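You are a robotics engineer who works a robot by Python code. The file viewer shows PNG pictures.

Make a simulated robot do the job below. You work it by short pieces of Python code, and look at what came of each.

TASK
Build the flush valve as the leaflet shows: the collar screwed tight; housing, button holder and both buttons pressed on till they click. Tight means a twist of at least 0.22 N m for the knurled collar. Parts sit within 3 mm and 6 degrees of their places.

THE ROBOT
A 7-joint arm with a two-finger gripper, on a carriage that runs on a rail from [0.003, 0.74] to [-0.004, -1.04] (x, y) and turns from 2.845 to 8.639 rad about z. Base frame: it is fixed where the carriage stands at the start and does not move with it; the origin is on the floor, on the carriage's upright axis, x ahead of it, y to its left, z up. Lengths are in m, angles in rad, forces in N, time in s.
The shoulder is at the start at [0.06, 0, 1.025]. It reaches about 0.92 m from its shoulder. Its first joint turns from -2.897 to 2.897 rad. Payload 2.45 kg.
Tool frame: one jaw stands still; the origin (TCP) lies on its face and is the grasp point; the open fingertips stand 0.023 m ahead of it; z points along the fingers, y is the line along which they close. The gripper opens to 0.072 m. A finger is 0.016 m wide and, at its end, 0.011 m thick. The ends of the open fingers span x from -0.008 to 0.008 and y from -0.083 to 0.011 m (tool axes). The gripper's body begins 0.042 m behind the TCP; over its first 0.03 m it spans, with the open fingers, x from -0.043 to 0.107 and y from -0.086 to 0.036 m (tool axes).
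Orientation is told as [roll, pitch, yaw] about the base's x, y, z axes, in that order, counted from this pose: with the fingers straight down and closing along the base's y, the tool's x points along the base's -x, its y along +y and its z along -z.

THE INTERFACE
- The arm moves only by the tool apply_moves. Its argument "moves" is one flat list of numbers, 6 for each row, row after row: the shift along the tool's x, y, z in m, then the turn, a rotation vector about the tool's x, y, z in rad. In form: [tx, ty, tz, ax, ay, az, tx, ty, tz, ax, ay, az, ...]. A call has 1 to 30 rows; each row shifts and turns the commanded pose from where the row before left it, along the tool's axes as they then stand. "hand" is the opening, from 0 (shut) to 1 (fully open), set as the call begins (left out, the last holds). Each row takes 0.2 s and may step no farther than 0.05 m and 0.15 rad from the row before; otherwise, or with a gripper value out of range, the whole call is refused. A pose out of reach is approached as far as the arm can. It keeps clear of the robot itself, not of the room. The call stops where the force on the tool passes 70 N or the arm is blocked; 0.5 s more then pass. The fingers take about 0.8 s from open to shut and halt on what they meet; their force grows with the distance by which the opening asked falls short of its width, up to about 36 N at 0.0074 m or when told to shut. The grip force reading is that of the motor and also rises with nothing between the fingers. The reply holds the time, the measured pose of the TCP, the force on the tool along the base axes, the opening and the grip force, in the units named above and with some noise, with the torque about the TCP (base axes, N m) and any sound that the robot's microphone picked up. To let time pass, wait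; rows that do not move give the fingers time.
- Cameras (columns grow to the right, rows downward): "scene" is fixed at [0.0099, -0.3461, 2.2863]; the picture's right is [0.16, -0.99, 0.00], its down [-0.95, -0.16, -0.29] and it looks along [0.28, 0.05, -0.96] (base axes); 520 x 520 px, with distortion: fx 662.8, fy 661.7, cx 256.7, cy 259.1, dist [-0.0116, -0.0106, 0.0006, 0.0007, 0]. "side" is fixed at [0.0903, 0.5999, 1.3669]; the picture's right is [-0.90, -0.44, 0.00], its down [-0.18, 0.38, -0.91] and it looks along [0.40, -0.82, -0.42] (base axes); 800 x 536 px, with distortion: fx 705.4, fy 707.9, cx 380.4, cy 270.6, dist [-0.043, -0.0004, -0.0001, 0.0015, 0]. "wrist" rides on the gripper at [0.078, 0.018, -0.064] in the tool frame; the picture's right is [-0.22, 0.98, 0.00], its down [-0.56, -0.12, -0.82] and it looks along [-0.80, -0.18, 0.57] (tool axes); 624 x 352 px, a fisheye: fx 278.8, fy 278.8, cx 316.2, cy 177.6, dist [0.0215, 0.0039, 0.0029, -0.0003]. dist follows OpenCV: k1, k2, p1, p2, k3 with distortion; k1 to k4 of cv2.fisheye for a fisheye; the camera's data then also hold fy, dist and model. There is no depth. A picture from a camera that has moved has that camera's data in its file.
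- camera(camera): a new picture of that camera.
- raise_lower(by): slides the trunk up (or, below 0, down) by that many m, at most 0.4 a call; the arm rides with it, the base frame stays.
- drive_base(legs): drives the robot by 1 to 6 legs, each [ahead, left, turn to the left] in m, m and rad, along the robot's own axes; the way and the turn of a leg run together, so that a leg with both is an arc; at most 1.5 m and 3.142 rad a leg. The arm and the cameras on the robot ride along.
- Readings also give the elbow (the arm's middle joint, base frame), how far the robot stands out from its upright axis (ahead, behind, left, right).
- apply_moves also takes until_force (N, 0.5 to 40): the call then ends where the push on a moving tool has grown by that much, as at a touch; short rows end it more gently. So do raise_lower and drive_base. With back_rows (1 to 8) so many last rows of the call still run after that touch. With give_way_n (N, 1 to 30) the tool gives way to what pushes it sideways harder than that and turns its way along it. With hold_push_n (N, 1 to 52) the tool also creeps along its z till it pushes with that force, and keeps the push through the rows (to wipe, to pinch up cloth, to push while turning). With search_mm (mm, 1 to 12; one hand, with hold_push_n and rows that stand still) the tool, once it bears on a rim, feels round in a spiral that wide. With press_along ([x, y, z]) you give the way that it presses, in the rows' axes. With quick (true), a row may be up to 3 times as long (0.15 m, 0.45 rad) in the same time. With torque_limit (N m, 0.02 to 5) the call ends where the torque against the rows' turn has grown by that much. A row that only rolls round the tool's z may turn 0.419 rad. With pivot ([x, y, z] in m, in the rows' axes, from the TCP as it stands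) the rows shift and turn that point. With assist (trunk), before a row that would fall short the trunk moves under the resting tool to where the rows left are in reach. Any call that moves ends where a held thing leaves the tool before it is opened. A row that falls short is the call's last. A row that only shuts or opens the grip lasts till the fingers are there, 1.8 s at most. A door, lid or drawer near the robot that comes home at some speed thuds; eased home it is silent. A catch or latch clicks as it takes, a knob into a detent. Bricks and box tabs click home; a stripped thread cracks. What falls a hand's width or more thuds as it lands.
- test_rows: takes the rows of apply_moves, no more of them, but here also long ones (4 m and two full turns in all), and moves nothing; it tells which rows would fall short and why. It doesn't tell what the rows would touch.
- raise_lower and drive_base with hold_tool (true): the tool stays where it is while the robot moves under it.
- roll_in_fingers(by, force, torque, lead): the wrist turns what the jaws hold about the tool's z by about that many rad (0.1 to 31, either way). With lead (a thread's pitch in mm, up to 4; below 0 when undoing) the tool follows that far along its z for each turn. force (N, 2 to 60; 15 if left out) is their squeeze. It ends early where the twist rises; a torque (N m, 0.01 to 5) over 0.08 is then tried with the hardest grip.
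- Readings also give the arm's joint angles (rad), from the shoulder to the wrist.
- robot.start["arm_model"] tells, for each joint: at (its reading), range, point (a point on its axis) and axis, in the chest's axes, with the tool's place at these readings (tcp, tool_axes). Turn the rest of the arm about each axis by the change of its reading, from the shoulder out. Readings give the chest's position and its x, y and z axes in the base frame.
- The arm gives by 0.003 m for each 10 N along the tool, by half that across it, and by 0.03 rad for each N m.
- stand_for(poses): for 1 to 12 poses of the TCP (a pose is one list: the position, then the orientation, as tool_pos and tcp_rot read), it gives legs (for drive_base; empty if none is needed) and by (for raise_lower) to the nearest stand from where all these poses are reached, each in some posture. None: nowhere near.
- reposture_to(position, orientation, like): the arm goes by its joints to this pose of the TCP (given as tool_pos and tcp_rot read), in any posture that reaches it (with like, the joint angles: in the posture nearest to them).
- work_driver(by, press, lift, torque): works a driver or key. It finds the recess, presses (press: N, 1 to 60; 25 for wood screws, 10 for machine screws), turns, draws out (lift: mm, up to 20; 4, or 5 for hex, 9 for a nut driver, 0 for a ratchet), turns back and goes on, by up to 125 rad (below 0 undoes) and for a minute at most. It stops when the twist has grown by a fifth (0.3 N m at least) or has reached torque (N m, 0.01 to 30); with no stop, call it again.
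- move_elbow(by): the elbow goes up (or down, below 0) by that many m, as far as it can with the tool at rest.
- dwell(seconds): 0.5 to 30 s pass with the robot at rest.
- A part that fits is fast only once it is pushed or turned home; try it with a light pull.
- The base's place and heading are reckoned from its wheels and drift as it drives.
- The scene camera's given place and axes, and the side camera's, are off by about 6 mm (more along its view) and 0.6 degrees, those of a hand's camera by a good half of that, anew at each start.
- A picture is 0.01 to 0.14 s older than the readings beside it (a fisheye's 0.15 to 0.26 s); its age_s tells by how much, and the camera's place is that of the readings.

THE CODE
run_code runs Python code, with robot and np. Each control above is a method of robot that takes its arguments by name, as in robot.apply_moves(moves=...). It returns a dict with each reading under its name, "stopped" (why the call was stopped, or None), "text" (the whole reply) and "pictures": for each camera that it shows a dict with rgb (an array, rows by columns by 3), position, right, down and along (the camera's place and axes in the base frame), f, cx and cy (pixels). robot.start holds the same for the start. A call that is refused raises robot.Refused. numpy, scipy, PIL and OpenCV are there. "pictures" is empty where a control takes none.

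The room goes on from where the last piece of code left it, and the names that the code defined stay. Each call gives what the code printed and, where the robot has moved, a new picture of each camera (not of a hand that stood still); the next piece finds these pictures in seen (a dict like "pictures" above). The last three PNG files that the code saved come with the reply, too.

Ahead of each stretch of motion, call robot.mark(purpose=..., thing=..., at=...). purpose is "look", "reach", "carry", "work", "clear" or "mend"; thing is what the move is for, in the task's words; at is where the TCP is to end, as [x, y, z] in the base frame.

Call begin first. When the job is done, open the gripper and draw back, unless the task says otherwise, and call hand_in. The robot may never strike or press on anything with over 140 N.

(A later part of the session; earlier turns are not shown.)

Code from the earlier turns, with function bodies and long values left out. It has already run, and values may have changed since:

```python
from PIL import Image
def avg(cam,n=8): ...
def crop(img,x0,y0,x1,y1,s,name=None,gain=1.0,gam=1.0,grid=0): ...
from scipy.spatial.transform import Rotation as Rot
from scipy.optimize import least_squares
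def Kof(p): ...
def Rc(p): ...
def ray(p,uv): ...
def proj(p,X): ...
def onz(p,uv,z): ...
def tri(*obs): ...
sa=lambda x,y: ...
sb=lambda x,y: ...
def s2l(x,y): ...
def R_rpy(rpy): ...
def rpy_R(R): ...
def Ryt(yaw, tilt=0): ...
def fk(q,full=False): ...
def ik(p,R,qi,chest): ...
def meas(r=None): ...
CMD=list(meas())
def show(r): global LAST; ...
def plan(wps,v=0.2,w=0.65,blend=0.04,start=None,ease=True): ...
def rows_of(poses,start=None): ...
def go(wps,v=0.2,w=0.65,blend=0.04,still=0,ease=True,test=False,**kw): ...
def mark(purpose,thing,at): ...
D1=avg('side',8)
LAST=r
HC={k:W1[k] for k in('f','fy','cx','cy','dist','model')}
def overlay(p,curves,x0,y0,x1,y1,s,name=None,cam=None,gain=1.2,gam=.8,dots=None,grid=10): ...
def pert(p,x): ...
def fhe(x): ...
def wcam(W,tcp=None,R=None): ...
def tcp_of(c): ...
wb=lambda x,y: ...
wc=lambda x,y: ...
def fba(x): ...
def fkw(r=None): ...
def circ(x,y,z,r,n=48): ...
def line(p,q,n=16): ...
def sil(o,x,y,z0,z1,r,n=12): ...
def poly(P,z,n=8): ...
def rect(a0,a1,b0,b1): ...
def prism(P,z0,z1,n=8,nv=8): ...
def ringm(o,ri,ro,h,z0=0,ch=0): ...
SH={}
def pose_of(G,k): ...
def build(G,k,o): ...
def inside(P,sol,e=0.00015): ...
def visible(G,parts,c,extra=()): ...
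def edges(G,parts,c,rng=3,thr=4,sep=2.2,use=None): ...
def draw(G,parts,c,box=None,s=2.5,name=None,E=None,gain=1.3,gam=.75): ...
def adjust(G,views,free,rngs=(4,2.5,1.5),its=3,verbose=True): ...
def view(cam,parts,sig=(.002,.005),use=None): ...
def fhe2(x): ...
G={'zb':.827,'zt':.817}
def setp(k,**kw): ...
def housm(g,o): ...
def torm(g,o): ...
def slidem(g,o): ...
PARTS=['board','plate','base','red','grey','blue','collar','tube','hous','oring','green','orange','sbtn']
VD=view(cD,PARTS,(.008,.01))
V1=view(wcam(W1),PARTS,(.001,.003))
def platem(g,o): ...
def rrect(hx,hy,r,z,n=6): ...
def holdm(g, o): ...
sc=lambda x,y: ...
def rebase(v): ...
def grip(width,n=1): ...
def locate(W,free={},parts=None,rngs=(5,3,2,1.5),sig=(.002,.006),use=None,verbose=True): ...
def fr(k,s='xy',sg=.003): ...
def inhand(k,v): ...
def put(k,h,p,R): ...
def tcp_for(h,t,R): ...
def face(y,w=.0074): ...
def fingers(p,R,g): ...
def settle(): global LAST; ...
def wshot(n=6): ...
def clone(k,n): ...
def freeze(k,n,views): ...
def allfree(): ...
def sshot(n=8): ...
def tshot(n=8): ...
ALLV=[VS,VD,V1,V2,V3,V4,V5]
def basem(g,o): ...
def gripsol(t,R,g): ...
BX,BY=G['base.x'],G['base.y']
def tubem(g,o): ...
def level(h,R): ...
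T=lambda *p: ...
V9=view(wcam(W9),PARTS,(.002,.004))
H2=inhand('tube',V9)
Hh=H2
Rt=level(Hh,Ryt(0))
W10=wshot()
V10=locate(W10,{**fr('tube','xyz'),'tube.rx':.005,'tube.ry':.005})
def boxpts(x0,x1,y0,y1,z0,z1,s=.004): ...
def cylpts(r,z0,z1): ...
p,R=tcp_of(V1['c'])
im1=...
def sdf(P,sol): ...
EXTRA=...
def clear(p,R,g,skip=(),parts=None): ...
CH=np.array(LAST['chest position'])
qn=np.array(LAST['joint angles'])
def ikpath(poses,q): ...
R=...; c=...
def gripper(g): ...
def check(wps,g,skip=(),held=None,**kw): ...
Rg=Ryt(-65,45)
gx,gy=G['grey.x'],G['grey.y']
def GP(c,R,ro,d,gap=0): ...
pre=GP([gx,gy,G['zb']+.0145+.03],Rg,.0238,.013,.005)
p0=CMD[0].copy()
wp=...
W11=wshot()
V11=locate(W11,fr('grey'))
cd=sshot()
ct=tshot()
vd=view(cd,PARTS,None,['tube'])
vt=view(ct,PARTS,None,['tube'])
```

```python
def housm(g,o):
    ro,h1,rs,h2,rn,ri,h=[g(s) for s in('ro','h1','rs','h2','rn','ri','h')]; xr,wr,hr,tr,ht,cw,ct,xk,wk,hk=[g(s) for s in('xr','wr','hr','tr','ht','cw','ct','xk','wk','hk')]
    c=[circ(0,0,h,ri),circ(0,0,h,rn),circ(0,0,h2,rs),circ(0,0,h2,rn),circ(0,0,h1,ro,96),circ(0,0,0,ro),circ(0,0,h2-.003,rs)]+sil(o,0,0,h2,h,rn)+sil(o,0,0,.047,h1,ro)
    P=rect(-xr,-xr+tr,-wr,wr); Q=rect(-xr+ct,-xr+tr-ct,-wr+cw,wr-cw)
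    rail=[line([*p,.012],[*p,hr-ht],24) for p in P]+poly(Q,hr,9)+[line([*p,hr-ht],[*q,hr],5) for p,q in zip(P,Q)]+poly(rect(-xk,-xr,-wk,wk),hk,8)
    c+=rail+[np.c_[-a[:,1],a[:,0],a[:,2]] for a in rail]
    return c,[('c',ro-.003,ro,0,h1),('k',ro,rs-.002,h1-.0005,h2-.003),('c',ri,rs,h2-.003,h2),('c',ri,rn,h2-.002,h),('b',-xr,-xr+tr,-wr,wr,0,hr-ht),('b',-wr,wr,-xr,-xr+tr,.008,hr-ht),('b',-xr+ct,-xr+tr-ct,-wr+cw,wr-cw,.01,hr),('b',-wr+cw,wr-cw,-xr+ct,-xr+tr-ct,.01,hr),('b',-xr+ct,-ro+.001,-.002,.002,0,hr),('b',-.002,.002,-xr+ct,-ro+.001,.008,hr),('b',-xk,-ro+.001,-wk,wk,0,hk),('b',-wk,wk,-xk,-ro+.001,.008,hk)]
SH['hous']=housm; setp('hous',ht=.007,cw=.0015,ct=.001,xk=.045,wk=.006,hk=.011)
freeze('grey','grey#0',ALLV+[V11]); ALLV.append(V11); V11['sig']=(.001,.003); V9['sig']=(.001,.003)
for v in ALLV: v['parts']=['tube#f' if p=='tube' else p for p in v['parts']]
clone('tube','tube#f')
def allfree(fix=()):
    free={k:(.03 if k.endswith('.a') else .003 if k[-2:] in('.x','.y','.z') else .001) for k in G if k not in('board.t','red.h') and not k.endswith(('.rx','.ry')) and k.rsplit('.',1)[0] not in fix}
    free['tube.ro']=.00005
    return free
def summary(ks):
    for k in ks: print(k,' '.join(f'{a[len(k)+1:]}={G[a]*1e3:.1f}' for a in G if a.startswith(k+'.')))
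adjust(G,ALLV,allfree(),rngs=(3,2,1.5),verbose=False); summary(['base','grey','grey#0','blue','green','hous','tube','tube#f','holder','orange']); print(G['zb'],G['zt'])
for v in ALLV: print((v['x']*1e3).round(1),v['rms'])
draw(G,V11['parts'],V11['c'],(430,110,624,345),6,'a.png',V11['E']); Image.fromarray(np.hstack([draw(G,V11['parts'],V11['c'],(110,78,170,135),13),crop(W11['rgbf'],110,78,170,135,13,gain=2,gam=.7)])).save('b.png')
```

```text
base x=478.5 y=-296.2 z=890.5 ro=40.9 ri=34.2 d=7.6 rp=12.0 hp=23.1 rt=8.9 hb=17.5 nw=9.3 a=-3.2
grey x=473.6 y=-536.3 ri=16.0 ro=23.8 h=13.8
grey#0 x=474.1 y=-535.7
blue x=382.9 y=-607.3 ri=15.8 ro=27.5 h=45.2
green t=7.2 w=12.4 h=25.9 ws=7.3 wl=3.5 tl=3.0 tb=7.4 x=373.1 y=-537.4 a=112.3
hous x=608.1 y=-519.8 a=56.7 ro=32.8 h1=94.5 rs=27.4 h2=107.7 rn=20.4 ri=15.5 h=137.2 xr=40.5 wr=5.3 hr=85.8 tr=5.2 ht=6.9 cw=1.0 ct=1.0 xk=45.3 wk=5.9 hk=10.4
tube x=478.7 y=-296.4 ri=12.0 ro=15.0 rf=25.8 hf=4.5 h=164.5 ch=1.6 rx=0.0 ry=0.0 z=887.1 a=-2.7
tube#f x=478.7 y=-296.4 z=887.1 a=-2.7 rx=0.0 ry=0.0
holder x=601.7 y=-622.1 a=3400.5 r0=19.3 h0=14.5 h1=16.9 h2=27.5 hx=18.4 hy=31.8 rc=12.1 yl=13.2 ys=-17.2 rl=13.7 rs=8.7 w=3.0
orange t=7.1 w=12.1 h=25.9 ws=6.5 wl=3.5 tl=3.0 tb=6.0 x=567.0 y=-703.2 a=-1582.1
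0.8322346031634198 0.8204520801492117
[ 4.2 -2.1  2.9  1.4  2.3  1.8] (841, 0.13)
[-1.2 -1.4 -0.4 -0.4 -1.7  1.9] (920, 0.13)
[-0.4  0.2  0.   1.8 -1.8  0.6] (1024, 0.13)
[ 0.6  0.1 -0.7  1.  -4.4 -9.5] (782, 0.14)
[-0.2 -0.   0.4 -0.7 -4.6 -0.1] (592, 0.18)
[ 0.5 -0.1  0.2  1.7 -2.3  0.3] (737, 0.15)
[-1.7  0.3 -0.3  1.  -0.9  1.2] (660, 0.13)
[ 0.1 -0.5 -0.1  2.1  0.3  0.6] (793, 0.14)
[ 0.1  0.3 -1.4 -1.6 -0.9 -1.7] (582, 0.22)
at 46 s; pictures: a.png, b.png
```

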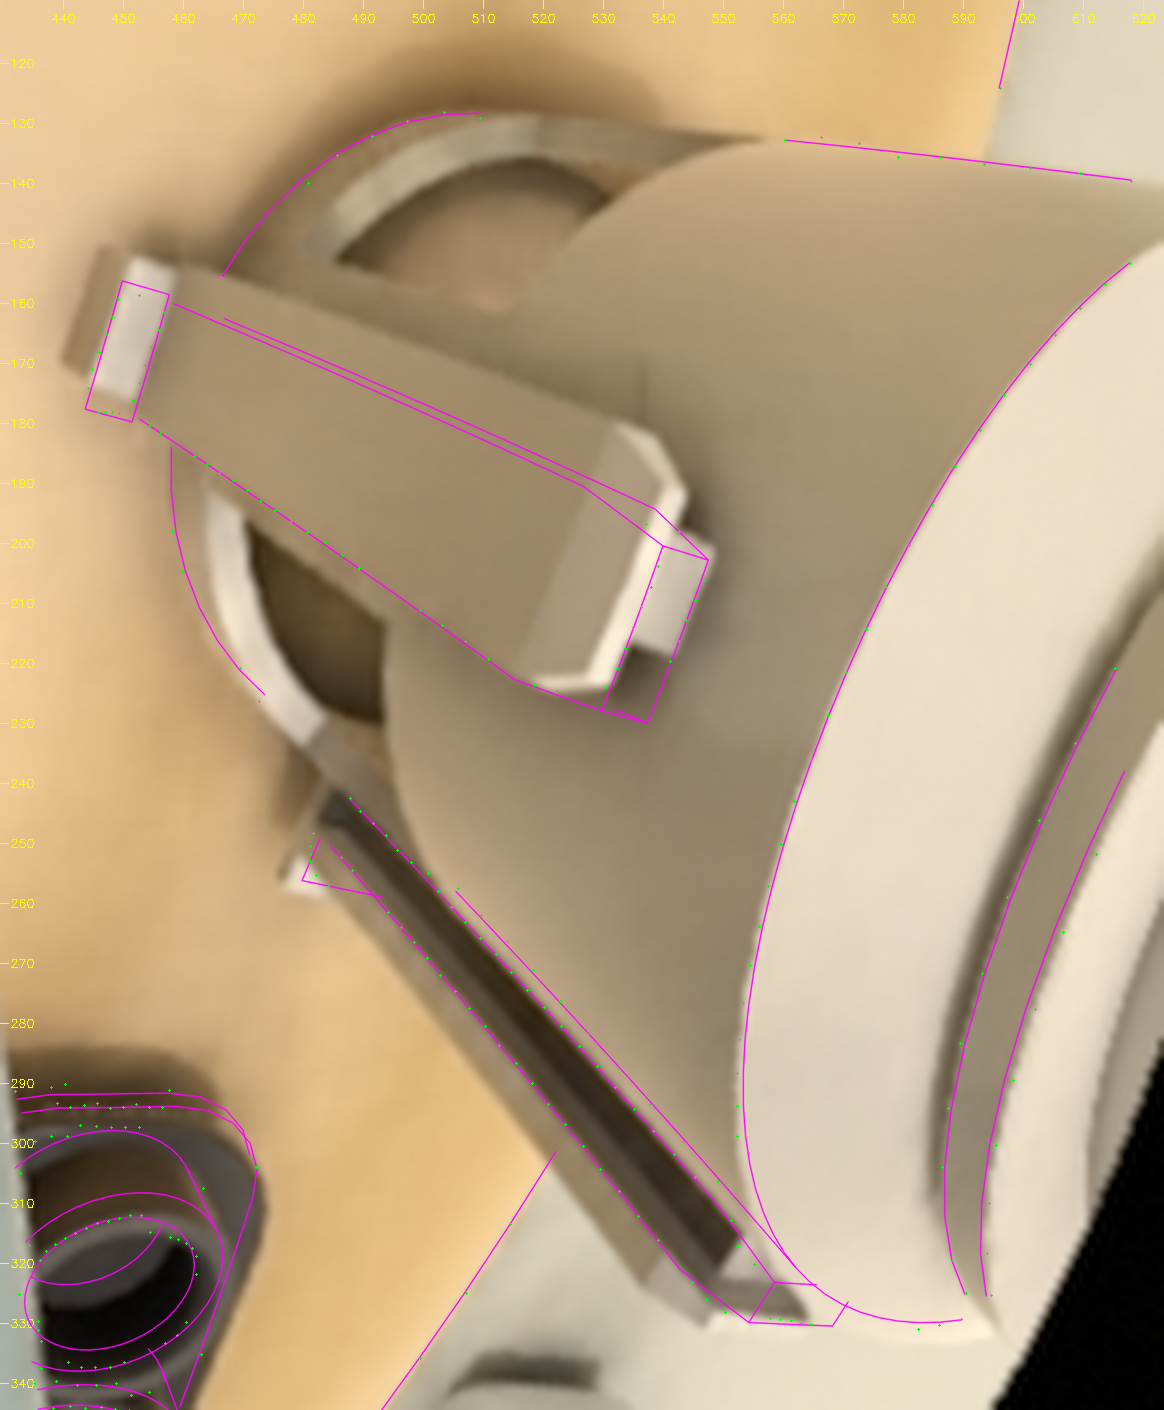

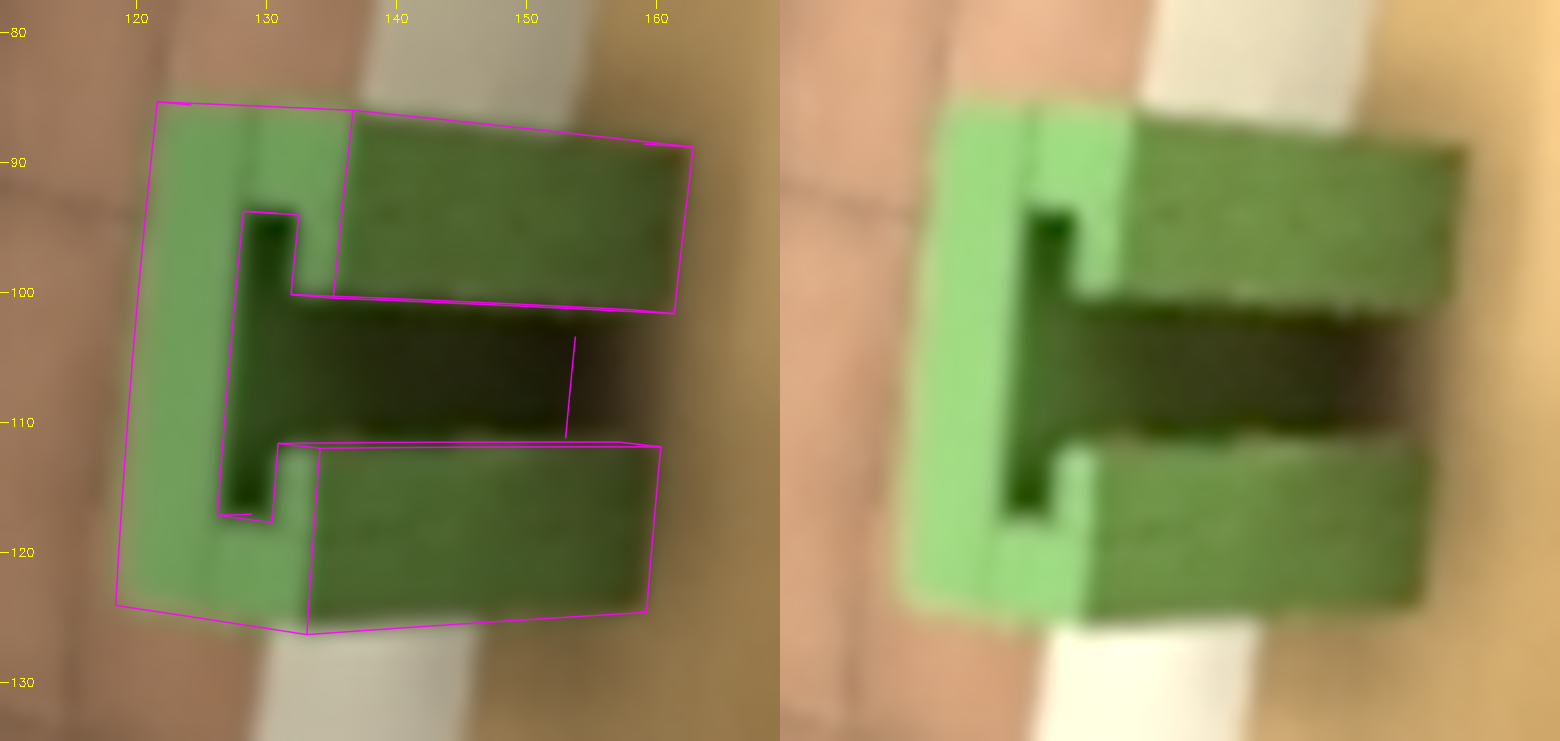

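```python
u=lambda x,y:(430+x/6-.5,110+y/6-.5)
uv=np.array([u(612,420),u(520,678),u(668,484),u(588,680),u(688,494),u(606,688),u(657,438),u(133,255),u(91,385),u(715,549),u(675,656),u(640,1283),u(177,268),u(135,398)])
def fr_(x):
    a,xr,wr,hr,ht,tr,ct,cw,xk,wk,hk,wn,hn=x
    X=np.array([(-xr,wr,hr-ht),(-xr,-wr,hr-ht),(-xr+ct,wr-cw,hr),(-xr+ct,-wr+cw,hr),(-xr+tr-ct,wr-cw,hr),(-xr+tr-ct,-wr+cw,hr),(-xr+tr,wr,hr-ht),(-xk,wk,hk),(-xk,-wk,hk),(-.0328,wn,hn),(-.0328,-wn,hn),(wr,-xr,hr-ht),(-xr,wk,hk),(-xr,-wk,hk)])
    X=X@Rot.from_euler('z',a).as_matrix().T+pose_of(G,'hous')[0]
    Y=np.array([(-xr+tr/2,0,hr),(-xk+.002,0,hk)])@Rot.from_euler('z',a).as_matrix().T+pose_of(G,'hous')[0]
    return np.r_[(proj(V11['c'],X)-uv).ravel(),(proj(V1['c'],Y)-[wb(906,1016),wb(925,774)]).ravel()]
s=least_squares(fr_,[.02,.040,.0065,.085,.006,.003,.001,.002,.045,.006,.011,.0025,.085],x_scale=1e-3); print(s.x*1e3,s.fun.round(1))
for k,v_ in zip(('a','xr','wr','hr','ht','tr','ct','cw','xk','wk','hk'),s.x): G['hous.'+k]=v_
setp('holder',r0=.018,h0=.015,h1=.019,h2=.028,x=.6022,y=-.6235)
adjust(G,ALLV,allfree(),rngs=(2,1.5,1.5),verbose=False); summary(['base','grey','grey#0','blue','green','hous','tube','holder','orange']); print(G['zb'],G['zt'])
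for v in ALLV: print((v['x']*1e3).round(1),v['rms'])
draw(G,V11['parts'],V11['c'],(430,110,624,345),5,'a.png',V11['E']);pass
```

```text
[-2.038  41.4792  6.0716 84.4976  6.673   4.9373  1.7661  0.891  45.8308  6.0204 12.096   2.9501 81.9031] [-4.8  0.1 -3.7 -6.8  0.6 -1.2  0.7 -1.2  0.5 -1.5  1.  -1.4 -1.2  1.7  0.3 -0.4 -0.1 -0.5  0.8 -0.9  0.3 -1.1 18.4 -0.4  0.1  0.  -0.3 -0.2  0.
 -0.1 -0.1  0.5]
base x=478.6 y=-296.2 z=890.5 ro=40.9 ri=34.2 d=7.6 rp=12.0 hp=23.2 rt=8.9 hb=17.5 nw=9.3 a=-3.5
grey x=473.6 y=-536.3 ri=16.0 ro=23.8 h=13.8
grey#0 x=474.2 y=-535.7
blue x=382.9 y=-607.4 ri=15.8 ro=27.5 h=45.1
green t=7.3 w=12.4 h=25.9 ws=7.4 wl=3.5 tl=3.1 tb=7.4 x=373.0 y=-537.4 a=109.8
hous x=608.3 y=-520.1 a=13.8 ro=33.3 h1=94.7 rs=27.2 h2=107.6 rn=20.5 ri=15.5 h=137.0 xr=41.4 wr=6.3 hr=84.1 tr=4.6 ht=6.2 cw=1.4 ct=1.5 xk=45.9 wk=6.8 hk=11.5
tube x=478.7 y=-296.4 ri=12.0 ro=15.0 rf=25.7 hf=4.5 h=164.3 ch=1.6 rx=0.0 ry=0.0 z=887.1 a=-2.7
holder x=602.6 y=-622.9 a=3380.1 r0=19.9 h0=14.6 h1=17.6 h2=28.0 hx=19.4 hy=31.5 rc=12.7 yl=13.1 ys=-16.7 rl=13.5 rs=9.1 w=2.2
orange t=7.2 w=12.0 h=25.8 ws=6.5 wl=3.5 tl=3.0 tb=6.0 x=567.0 y=-703.4 a=-1587.0
0.8323082697392421 0.8205353661917365
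[ 5.5 -2.9  4.   1.9  3.2  1.6] (844, 0.13)
[-0.9 -1.4 -0.8 -0.7 -1.8  1.7] (940, 0.13)
[-0.5  0.2  0.1  1.5 -1.9  0.3] (1019, 0.13)
[ 0.6  0.1 -0.7  0.8 -4.7 -9.8] (791, 0.13)
[-0.2 -0.   0.4 -0.8 -4.7 -0.3] (599, 0.14)
[ 0.6 -0.1  0.2  1.4 -2.5  0.1] (748, 0.14)
[-1.6  0.3 -0.3  0.8 -1.   1. ] (671, 0.13)
[ 0.  -0.4 -0.2  1.6 -0.2  0.6] (810, 0.14)
[ 0.4  0.1 -1.4  0.1  1.  -0.6] (645, 0.17)
at 46 s; pictures: a.png
```

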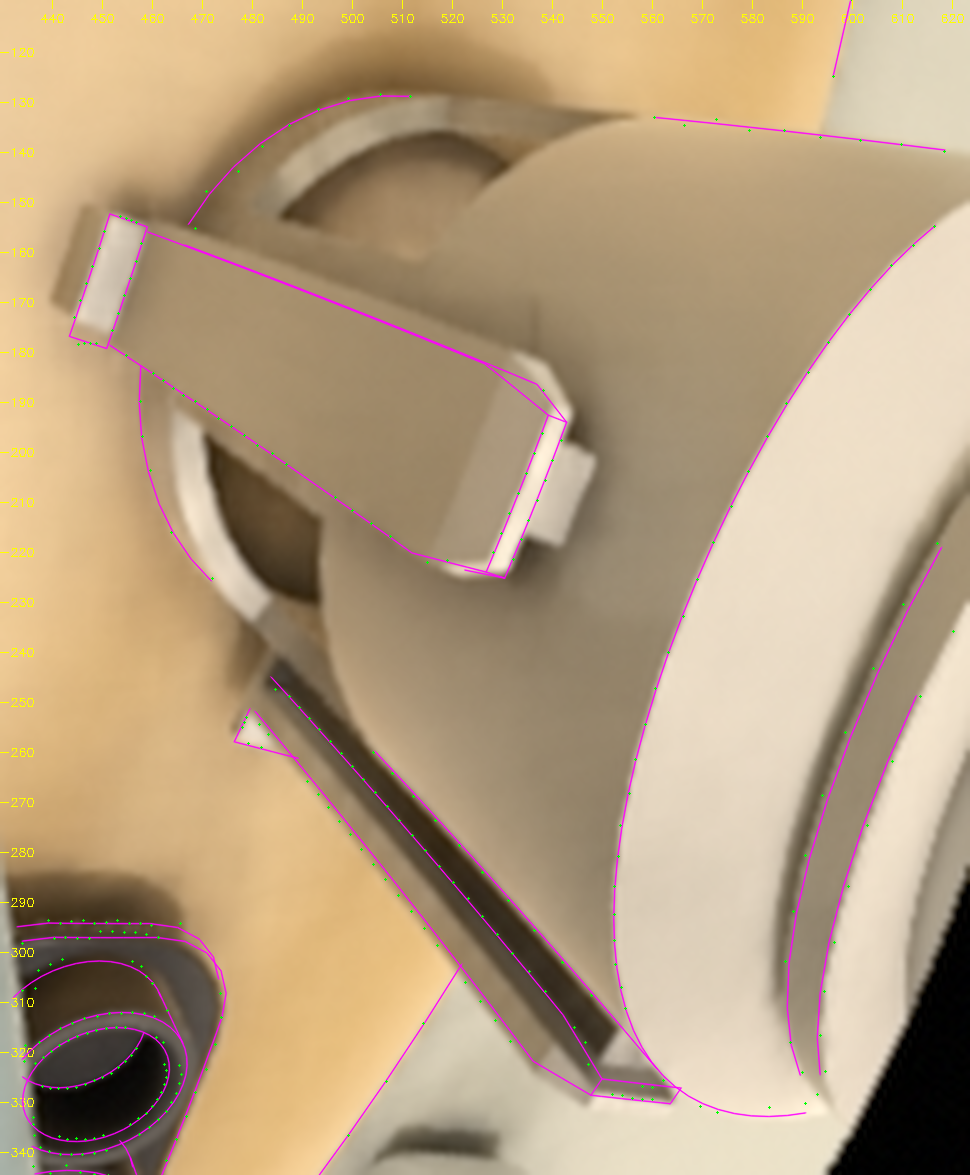

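```python
def fr_(x):
    a,xr,wr,hr,ht,tr,ct,cw,xk,wk,hk,wn,hn=x
    X=np.array([(-xr,wr,hr-ht),(-xr,-wr,hr-ht),(-xr+ct,wr-cw,hr),(-xr+ct,-wr+cw,hr),(-xr+tr-ct,wr-cw,hr),(-xr+tr-ct,-wr+cw,hr),(-xr+tr,wr,hr-ht),(-xk,wk,hk),(-xk,-wk,hk),(-.033,wn,hn),(-.033,-wn,hn),(-wr,-xr,hr-ht),(-xr,wk,hk),(-xr,-wk,hk)])
    X=X@Rot.from_euler('z',a).as_matrix().T+pose_of(G,'hous')[0]
    Y=np.array([(-xr+tr/2,0,hr),(-xk+.002,0,hk)])@Rot.from_euler('z',a).as_matrix().T+pose_of(G,'hous')[0]
    return np.r_[(proj(V11['c'],X)-uv).ravel(),(proj(V1['c'],Y)-[wb(906,1016),wb(925,774)]).ravel()]
s=least_squares(fr_,[.02,.040,.0065,.085,.006,.003,.001,.002,.045,.006,.011,.0025,.085],x_scale=1e-3); print(s.x*1e3,s.fun.round(1))
for k,v_ in zip(('a','xr','wr','hr','ht','tr','ct','cw','xk','wk','hk'),s.x): G['hous.'+k]=v_
gx,gy=G['grey#0.x'],G['grey#0.y']; setp('grey',x=gx,y=gy); rebase(V11)
zg=G['zb']+.0145
a=GP([gx,gy,zg+.003],Rg,.0238,.013,.004); b=GP([gx,gy,zg],Rg,.0238,.013,.0006)
mark('reach','grey ring',b)
go([(a,Rg),(b,None)],v=.04,blend=.003,hand=.057/.072)
grip(.041)
W12=wshot(); V12=locate(W12,fr('grey')); Hh=inhand('grey',V12); rebase(V12)
```

```text
[-3.8177 41.0503  7.0214 84.8492  5.041   2.9242  0.7671  1.8776 45.4455  6.0888 10.3388  2.9482 81.7707] [ 0.8  0.1 -0.9 -0.3  0.1 -0.1  0.1 -0.1 -0.  -0.4  0.4 -0.3 -0.1 -0.   0.2  0.3 -0.3  0.2  0.3  0.2 -0.3 -0.1  0.3  0.  -0.   0.8 -0.5  0.5 -0.2
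 -0.   0.1 -0.2]
vision tcp [ 0.5021 -0.533   0.8857] vis-cmd mm [ 0.8  0.3 -0.1] deg [0.27 0.48 0.02] vis-meas [ 0.3  0.2 -1.4] [ 0.    0.06 -0.03]
tool_pos: [0.5009, -0.534, 0.8558] | tcp_rot: [0.003, 0.79, -1.137] | wrist_force: [-0.8, -0.2, 0.8] | moment: [0.0, -0.01, -0.02] | finger_gap: 0.0568 | grasp_force: 0.0 | joint angles: [0.478, 0.972, -0.087, 1.546, -0.007, 1.63, -0.195] | joints allow a turn about the tool's z of: [4.538, -3.665] | chest position: [-0.0006, -0.3531, 1.0257]
   meas-cmd mm [ 0.7 -0.3 -0.2] deg [ 0.29  0.   -0.27]
tool_pos: [0.4998, -0.5341, 0.8566] | tcp_rot: [0.003, 0.79, -1.137] | wrist_force: [-0.6, 0.0, -0.1] | mean force: [-0.26, -0.13, -0.02] | moment: [0.02, -0.03, -0.03] | finger_gap: 0.0473 | grasp_force: 27.9 | joint angles: [0.478, 0.972, -0.087, 1.546, -0.007, 1.632, -0.195] | joints allow a turn about the tool's z of: [4.538, -3.665] | chest position: [-0.0006, -0.353, 1.0257]
   meas-cmd mm [-0.4 -0.4  0.6] deg [ 0.29  0.   -0.27]
grey.x 474.6(0.1); grey.y -535.4(0.1)
  view 0 [-0.5  1.2 -1.2 -3.5 -0.9  1.7] sd [0.2 0.1 0.1 0.8 0.9 0.4] (431, 0.22)
in hand [-10.45 -23.41  22.42] axis [ 0.7078  0.0014 -0.7064] xdir [-0.2975  0.9076 -0.2963]
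vision tcp [ 0.4994 -0.5333  0.8556] vis-cmd mm [-0.8  0.4 -0.4] deg [ 0.09 -0.05 -0.17] vis-meas [-0.4  0.8 -1.1] [-0.2  -0.05  0.1 ]
at 49 s; pictures: scene, wrist, side
```

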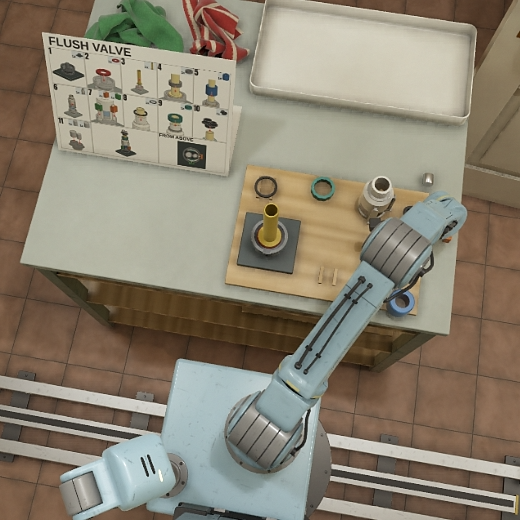

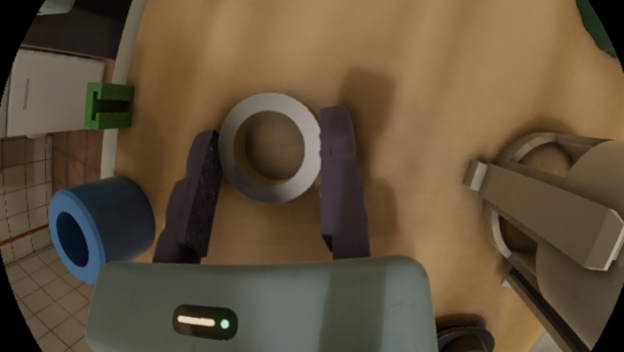

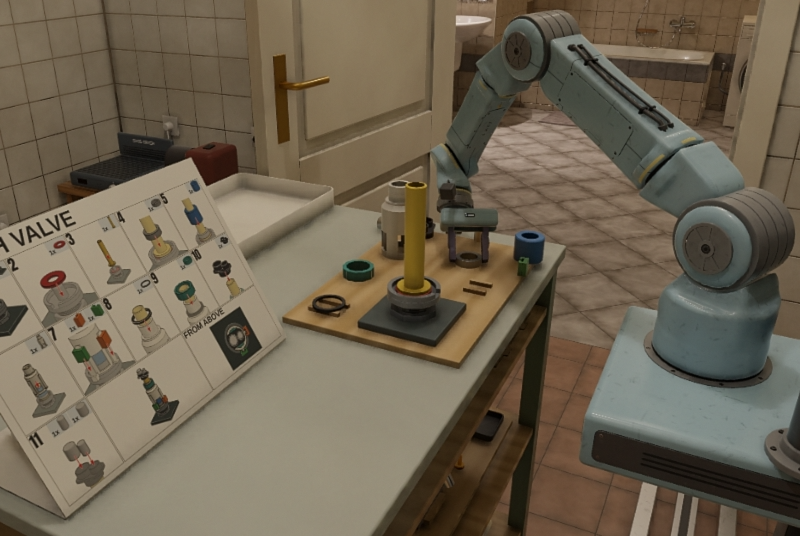

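```python
freeze('grey','grey#12',[V12]); V12['parts']=['tube#f' if p=='tube' else p for p in V12['parts']]; V12['sig']=(.001,.003); ALLV.append(V12)
BX,BY=G['base.x'],G['base.y']; TX,TY=G['tube.x'],G['tube.y']
Rt=level(Hh,Ryt(-80,45))
wp=[(CMD[0]+[0,0,.05],None),(T(TX-.005,TY-.14,1.06),Rt),(T(TX,TY-.05,1.075),None),(T(TX,TY,1.062),None)]
check(wp+[(T(TX,TY,.892),None)],.047,['grey'],v=.17,blend=.025)
mark('carry','grey ring',T(TX,TY,.892)); go(wp,v=.17,blend=.025)
W13=wshot(); cd=sshot(); put('grey',Hh,*meas())
V13=view(wcam(W13),PARTS,(.002,.004)); vd=view(cd,PARTS,None,['tube','grey']); adjust(G,[V13,vd],{**fr('grey','xyzuv')},rngs=(6,4,2,1.5)); H2=inhand('grey',V13); rebase(V13); print(TX,TY)
draw(G,PARTS,V13['c'],(160,60,420,240),6,'a.png',V13['E'],gain=1); draw(G,PARTS,cd,(380,140,460,220),9,'b.png',vd['E']);pass
```

```text
[('tube', (1.7, 'mov', 18)), ('base', (2.8, 'mov', 18)), ('red', (5.9, 'mov', 18)), ('board', (9.6, 'mov', 0)), ('table', (21.7, 'mov', 0))]
tool_pos: [0.5039, -0.3019, 1.0858] | tcp_rot: [-0.004, 0.789, -1.395] | wrist_force: [0.2, 0.1, -0.7] | moment: [0.06, -0.01, 0.03] | finger_gap: 0.0473 | grasp_force: 27.5 | joint angles: [0.086, 0.408, -0.086, 1.826, 0.311, 1.6, 0.38] | joints allow a turn about the tool's z of: [3.84, -4.887] | chest position: [-0.0005, -0.353, 1.0257]
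   meas-cmd mm [ 0.7 -1.2  0.5] deg [0.1  0.27 0.23]
grey.x 479.7(0.2); grey.y -296.7(0.1); grey.z 1063.5(0.3); grey.rx -13.1(7.9); grey.ry 30.9(8.0)
  view 0 [ 1.1  1.5  0.7 -1.8  1.8 -1.3] sd [0.2 0.2 0.2 0.6 0.8 0.7] (513, 0.25)
in hand [-10.61 -23.78  22.46] axis [ 0.7136  0.0292 -0.7   ] xdir [-0.3123  0.9077 -0.2804]
vision tcp [ 0.5047 -0.3008  1.0868] vis-cmd mm [ 1.5 -0.1  1.5] deg [0.01 0.29 0.08] vis-meas [0.9 1.4 0.8] [-0.1   0.1  -0.07]
0.4787442186162212 -0.29643012024202514
at 53 s; pictures: scene, wrist, side, a.png, b.png
```

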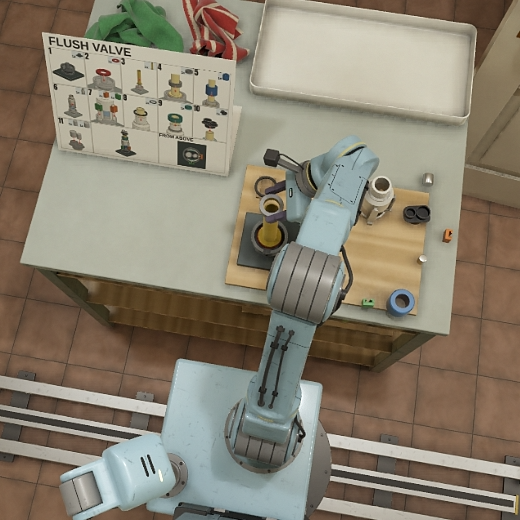

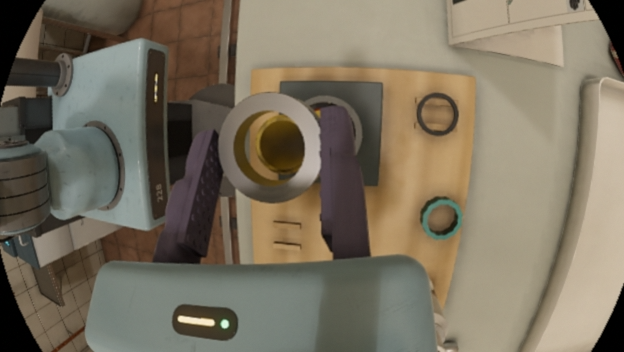

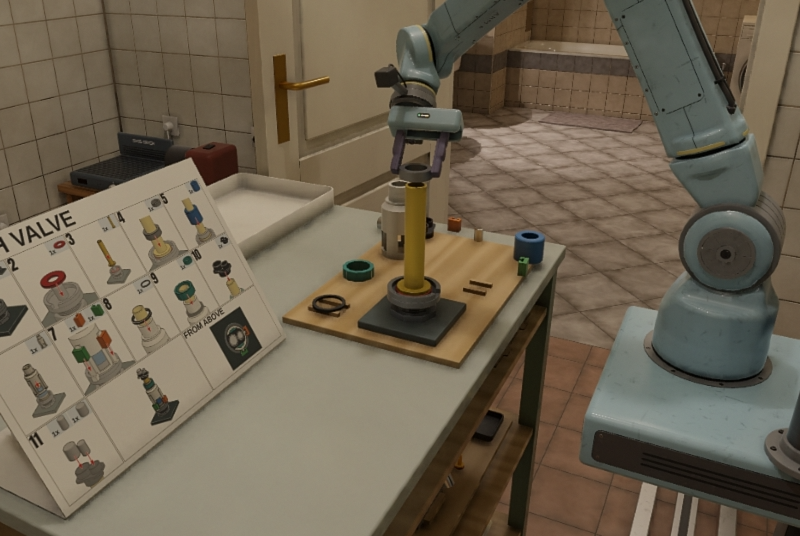

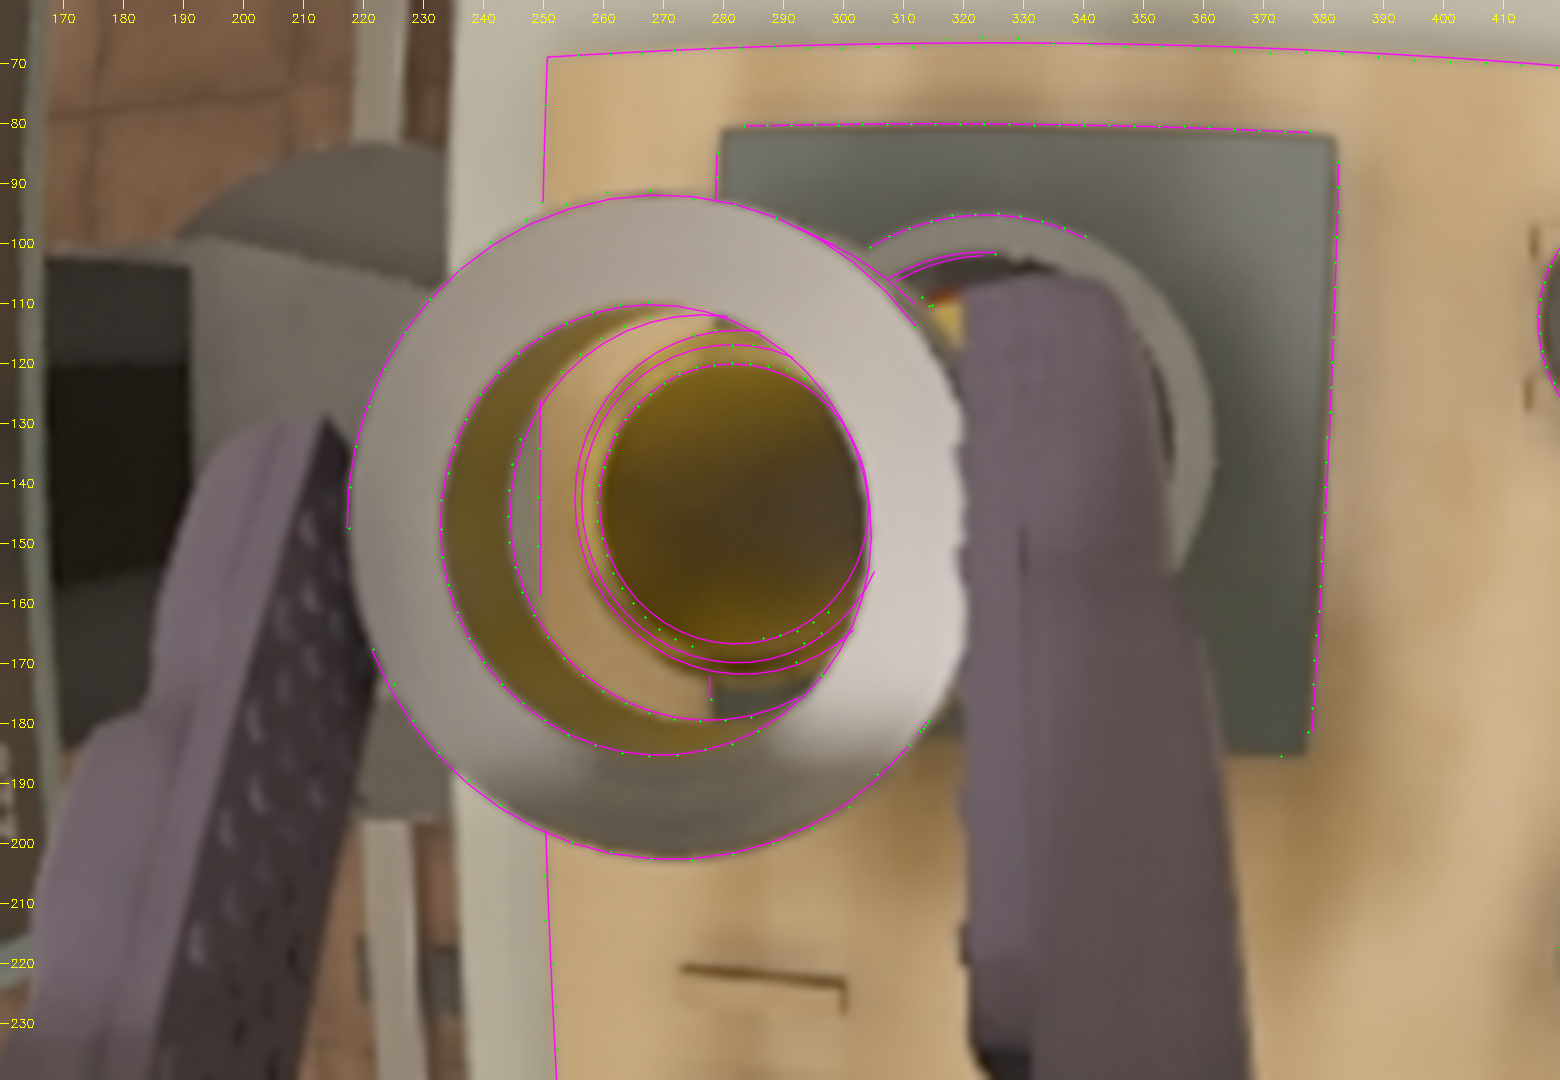

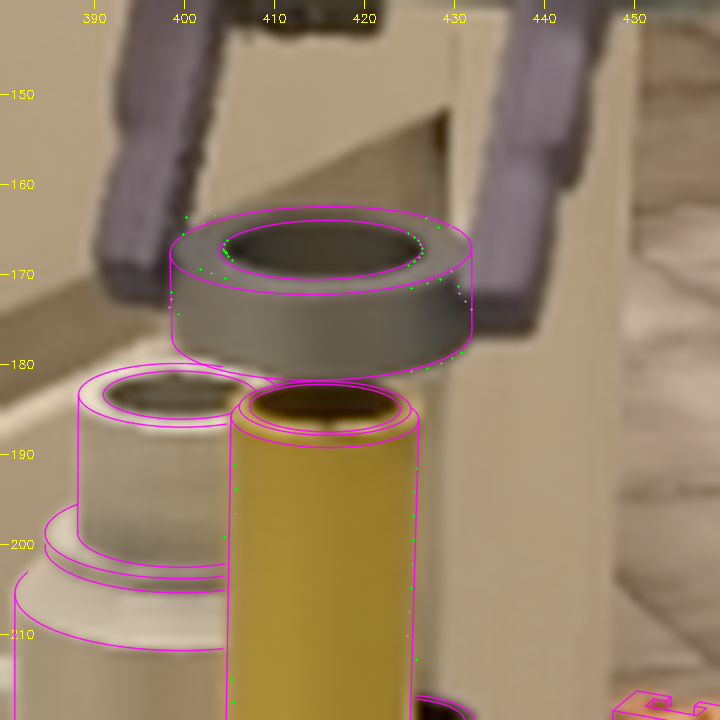

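```python
freeze('grey','grey#13',[V13]); V13['parts']=['tube#f' if p=='tube' else p for p in V13['parts']]; V13['sig']=(.001,.003); ALLV.append(V13)
Hh=(H2[0],Hh[1])
mark('carry','grey ring',T(TX,TY,.892))
r=go([(T(TX,TY,1.054),Rt),(T(TX,TY,.8905),None)],v=.035,blend=.002,until_force=5)
W14=wshot(); print(LAST['mean force'],LAST['moment']); put('grey',Hh,*meas()); V14=locate(W14,{**fr('grey','xyz')}); inhand('grey',V14); print(tcp_of(V14['c'])[0])
```

```text
STOPPED stopped in row 27: the force on the tool changed by as much as was asked; the commanded pose now lies on the row's line, as far along as the tool got
tool_pos: [0.5042, -0.3011, 0.9158] | tcp_rot: [-0.002, 0.789, -1.395] | wrist_force: [0.0, -0.1, -0.2] | moment: [-0.04, -0.03, 0.01] | finger_gap: 0.0473 | grasp_force: 27.2 | joint angles: [0.098, 0.698, -0.068, 1.962, 0.586, 1.248, 0.166] | joints allow a turn about the tool's z of: [4.014, -4.887] | chest position: [-0.0006, -0.353, 1.0257] | stopped in row 27: the force on the tool changed by as much as was asked; the commanded pose now lies on the row's line, as far along as the tool got
   meas-cmd mm [0. 0. 0.] deg [0. 0. 0.]
[0.15, -0.2, 0.44] [0.0, -0.02, 0.03]
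grey.x 478.9(0.1); grey.y -295.8(0.1); grey.z 893.2(0.4)
  view 0 [-0.8  0.8 -0.4  1.   0.9  0.3] sd [0.2 0.1 0.1 0.4 0.9 0.5] (502, 0.38)
in hand [ -9.74 -23.17  21.75] axis [ 0.7087  0.0007 -0.7055] xdir [-0.2969  0.9074 -0.2973]
[ 0.5033 -0.3002  0.9154]
at 62 s; pictures: scene, wrist, side
```

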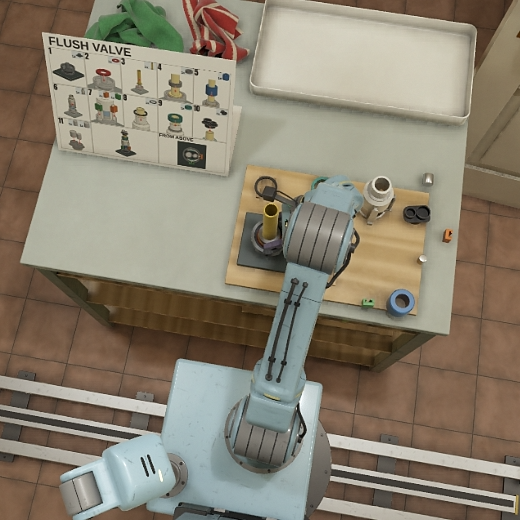

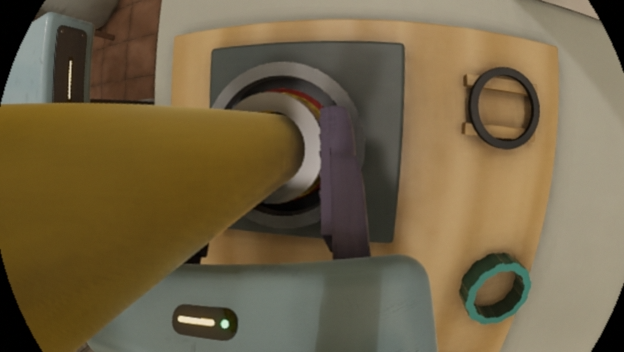

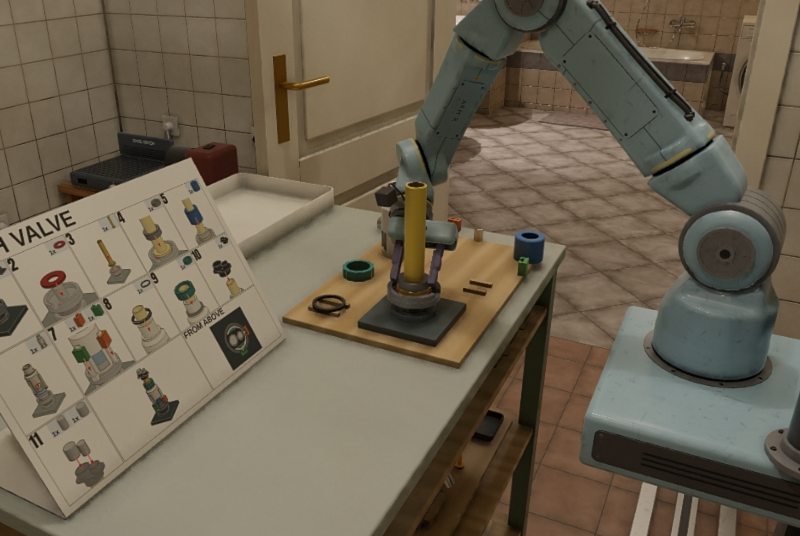

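```python
CMD[:]=tcp_of(V14['c']); setp('grey',z=.8918,rx=0,ry=0)
Rb=Ryt(-80,45); bx,by=G['blue.x'],G['blue.y']; zg=G['zb']+.029
pre=GP([bx,by,zg+.04],Rb,.0275,.012,.006); p0=CMD[0].copy(); ey=Rb[:,1]; eh=np.r_[Rb[:2,2],0]; eh/=np.linalg.norm(eh); Z=np.array([0,0,1.])
wp=[(p0+ey*.003+Z*.004,None),(p0+ey*.004+Z*.03-eh*.035,None),(p0+Z*.035-eh*.06,None),(pre+Z*.03+[.005,.02,0],Rb),(pre,Rb)]
check(wp,.066,v=.17,blend=.02)
mark('clear','grey ring',wp[2][0]); grip(.056)
mark('reach','blue float',pre-Z*.04); go(wp,v=.17,blend=.02,hand=.067/.072)
W15=wshot(); V15=locate(W15,sig=(.002,.004)); rebase(V15)
cd=sshot(); ct=tshot(); vd=view(cd,PARTS,None,['tube','grey']); vt=view(ct,PARTS,None,['tube','grey']); adjust(G,[vd,vt],{**fr('tube','xyz',.001),**fr('grey','xyz',.001)})
draw(G,PARTS,V15['c'],(0,0,624,280),2.6,'a.png',V15['E']); draw(G,PARTS,cd,(370,240,460,330),7,'b.png');pass
```

```text
[('grey', (1.9, 'fix', 0)), ('tube', (7.6, 'fix', 0)), ('base', (8.7, 'fix', 0)), ('blue', (12.7, 'mov', 12)), ('board', (55.6, 'fix', 12))]
tool_pos: [0.5039, -0.3011, 0.9157] | tcp_rot: [0.009, 0.789, -1.385] | wrist_force: [0.3, -0.5, -0.1] | mean force: [0.54, -0.06, 0.02] | moment: [0.0, -0.03, 0.02] | finger_gap: 0.0561 | grasp_force: 0.1 | joint angles: [0.101, 0.696, -0.066, 1.965, 0.593, 1.241, 0.157] | joints allow a turn about the tool's z of: [4.014, -4.887] | chest position: [-0.0006, -0.353, 1.0257]
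   meas-cmd mm [ 0.6 -0.9  0.3] deg [ 0.02 -0.49  0.11]
tool_pos: [0.4161, -0.6116, 0.91] | tcp_rot: [0.012, 0.784, -1.393] | wrist_force: [-0.2, -0.1, 0.5] | moment: [0.0, -0.02, -0.01] | finger_gap: 0.0671 | grasp_force: 0.1 | joint angles: [0.675, 0.812, -0.164, 1.714, 0.026, 1.644, -0.239] | joints allow a turn about the tool's z of: [4.538, -3.84] | chest position: [-0.0005, -0.3532, 1.0257]
   meas-cmd mm [-1.3 -1.6  0.2] deg [ 0.01 -0.49 -0.3 ]

  view 0 [ 0.1  1.1  0.3 -4.4 -2.4 -1.2] sd [0.2 0.2 0.1 1.2 0.9 0.3] (623, 0.38)
vision tcp [ 0.4165 -0.6109  0.9103] vis-cmd mm [-0.9 -0.9  0.5] deg [-0.42 -0.62 -0.27] vis-meas [0.4 0.6 0.3] [-0.25 -0.14 -0.07]
tube.x 478.9(0.4); tube.y -296.2(0.8); tube.z 887.1(1.0); grey.x 478.7(0.5); grey.y -296.1(0.8); grey.z 892.1(0.5)
at 66 s; pictures: scene, wrist, side, a.png, b.png
```

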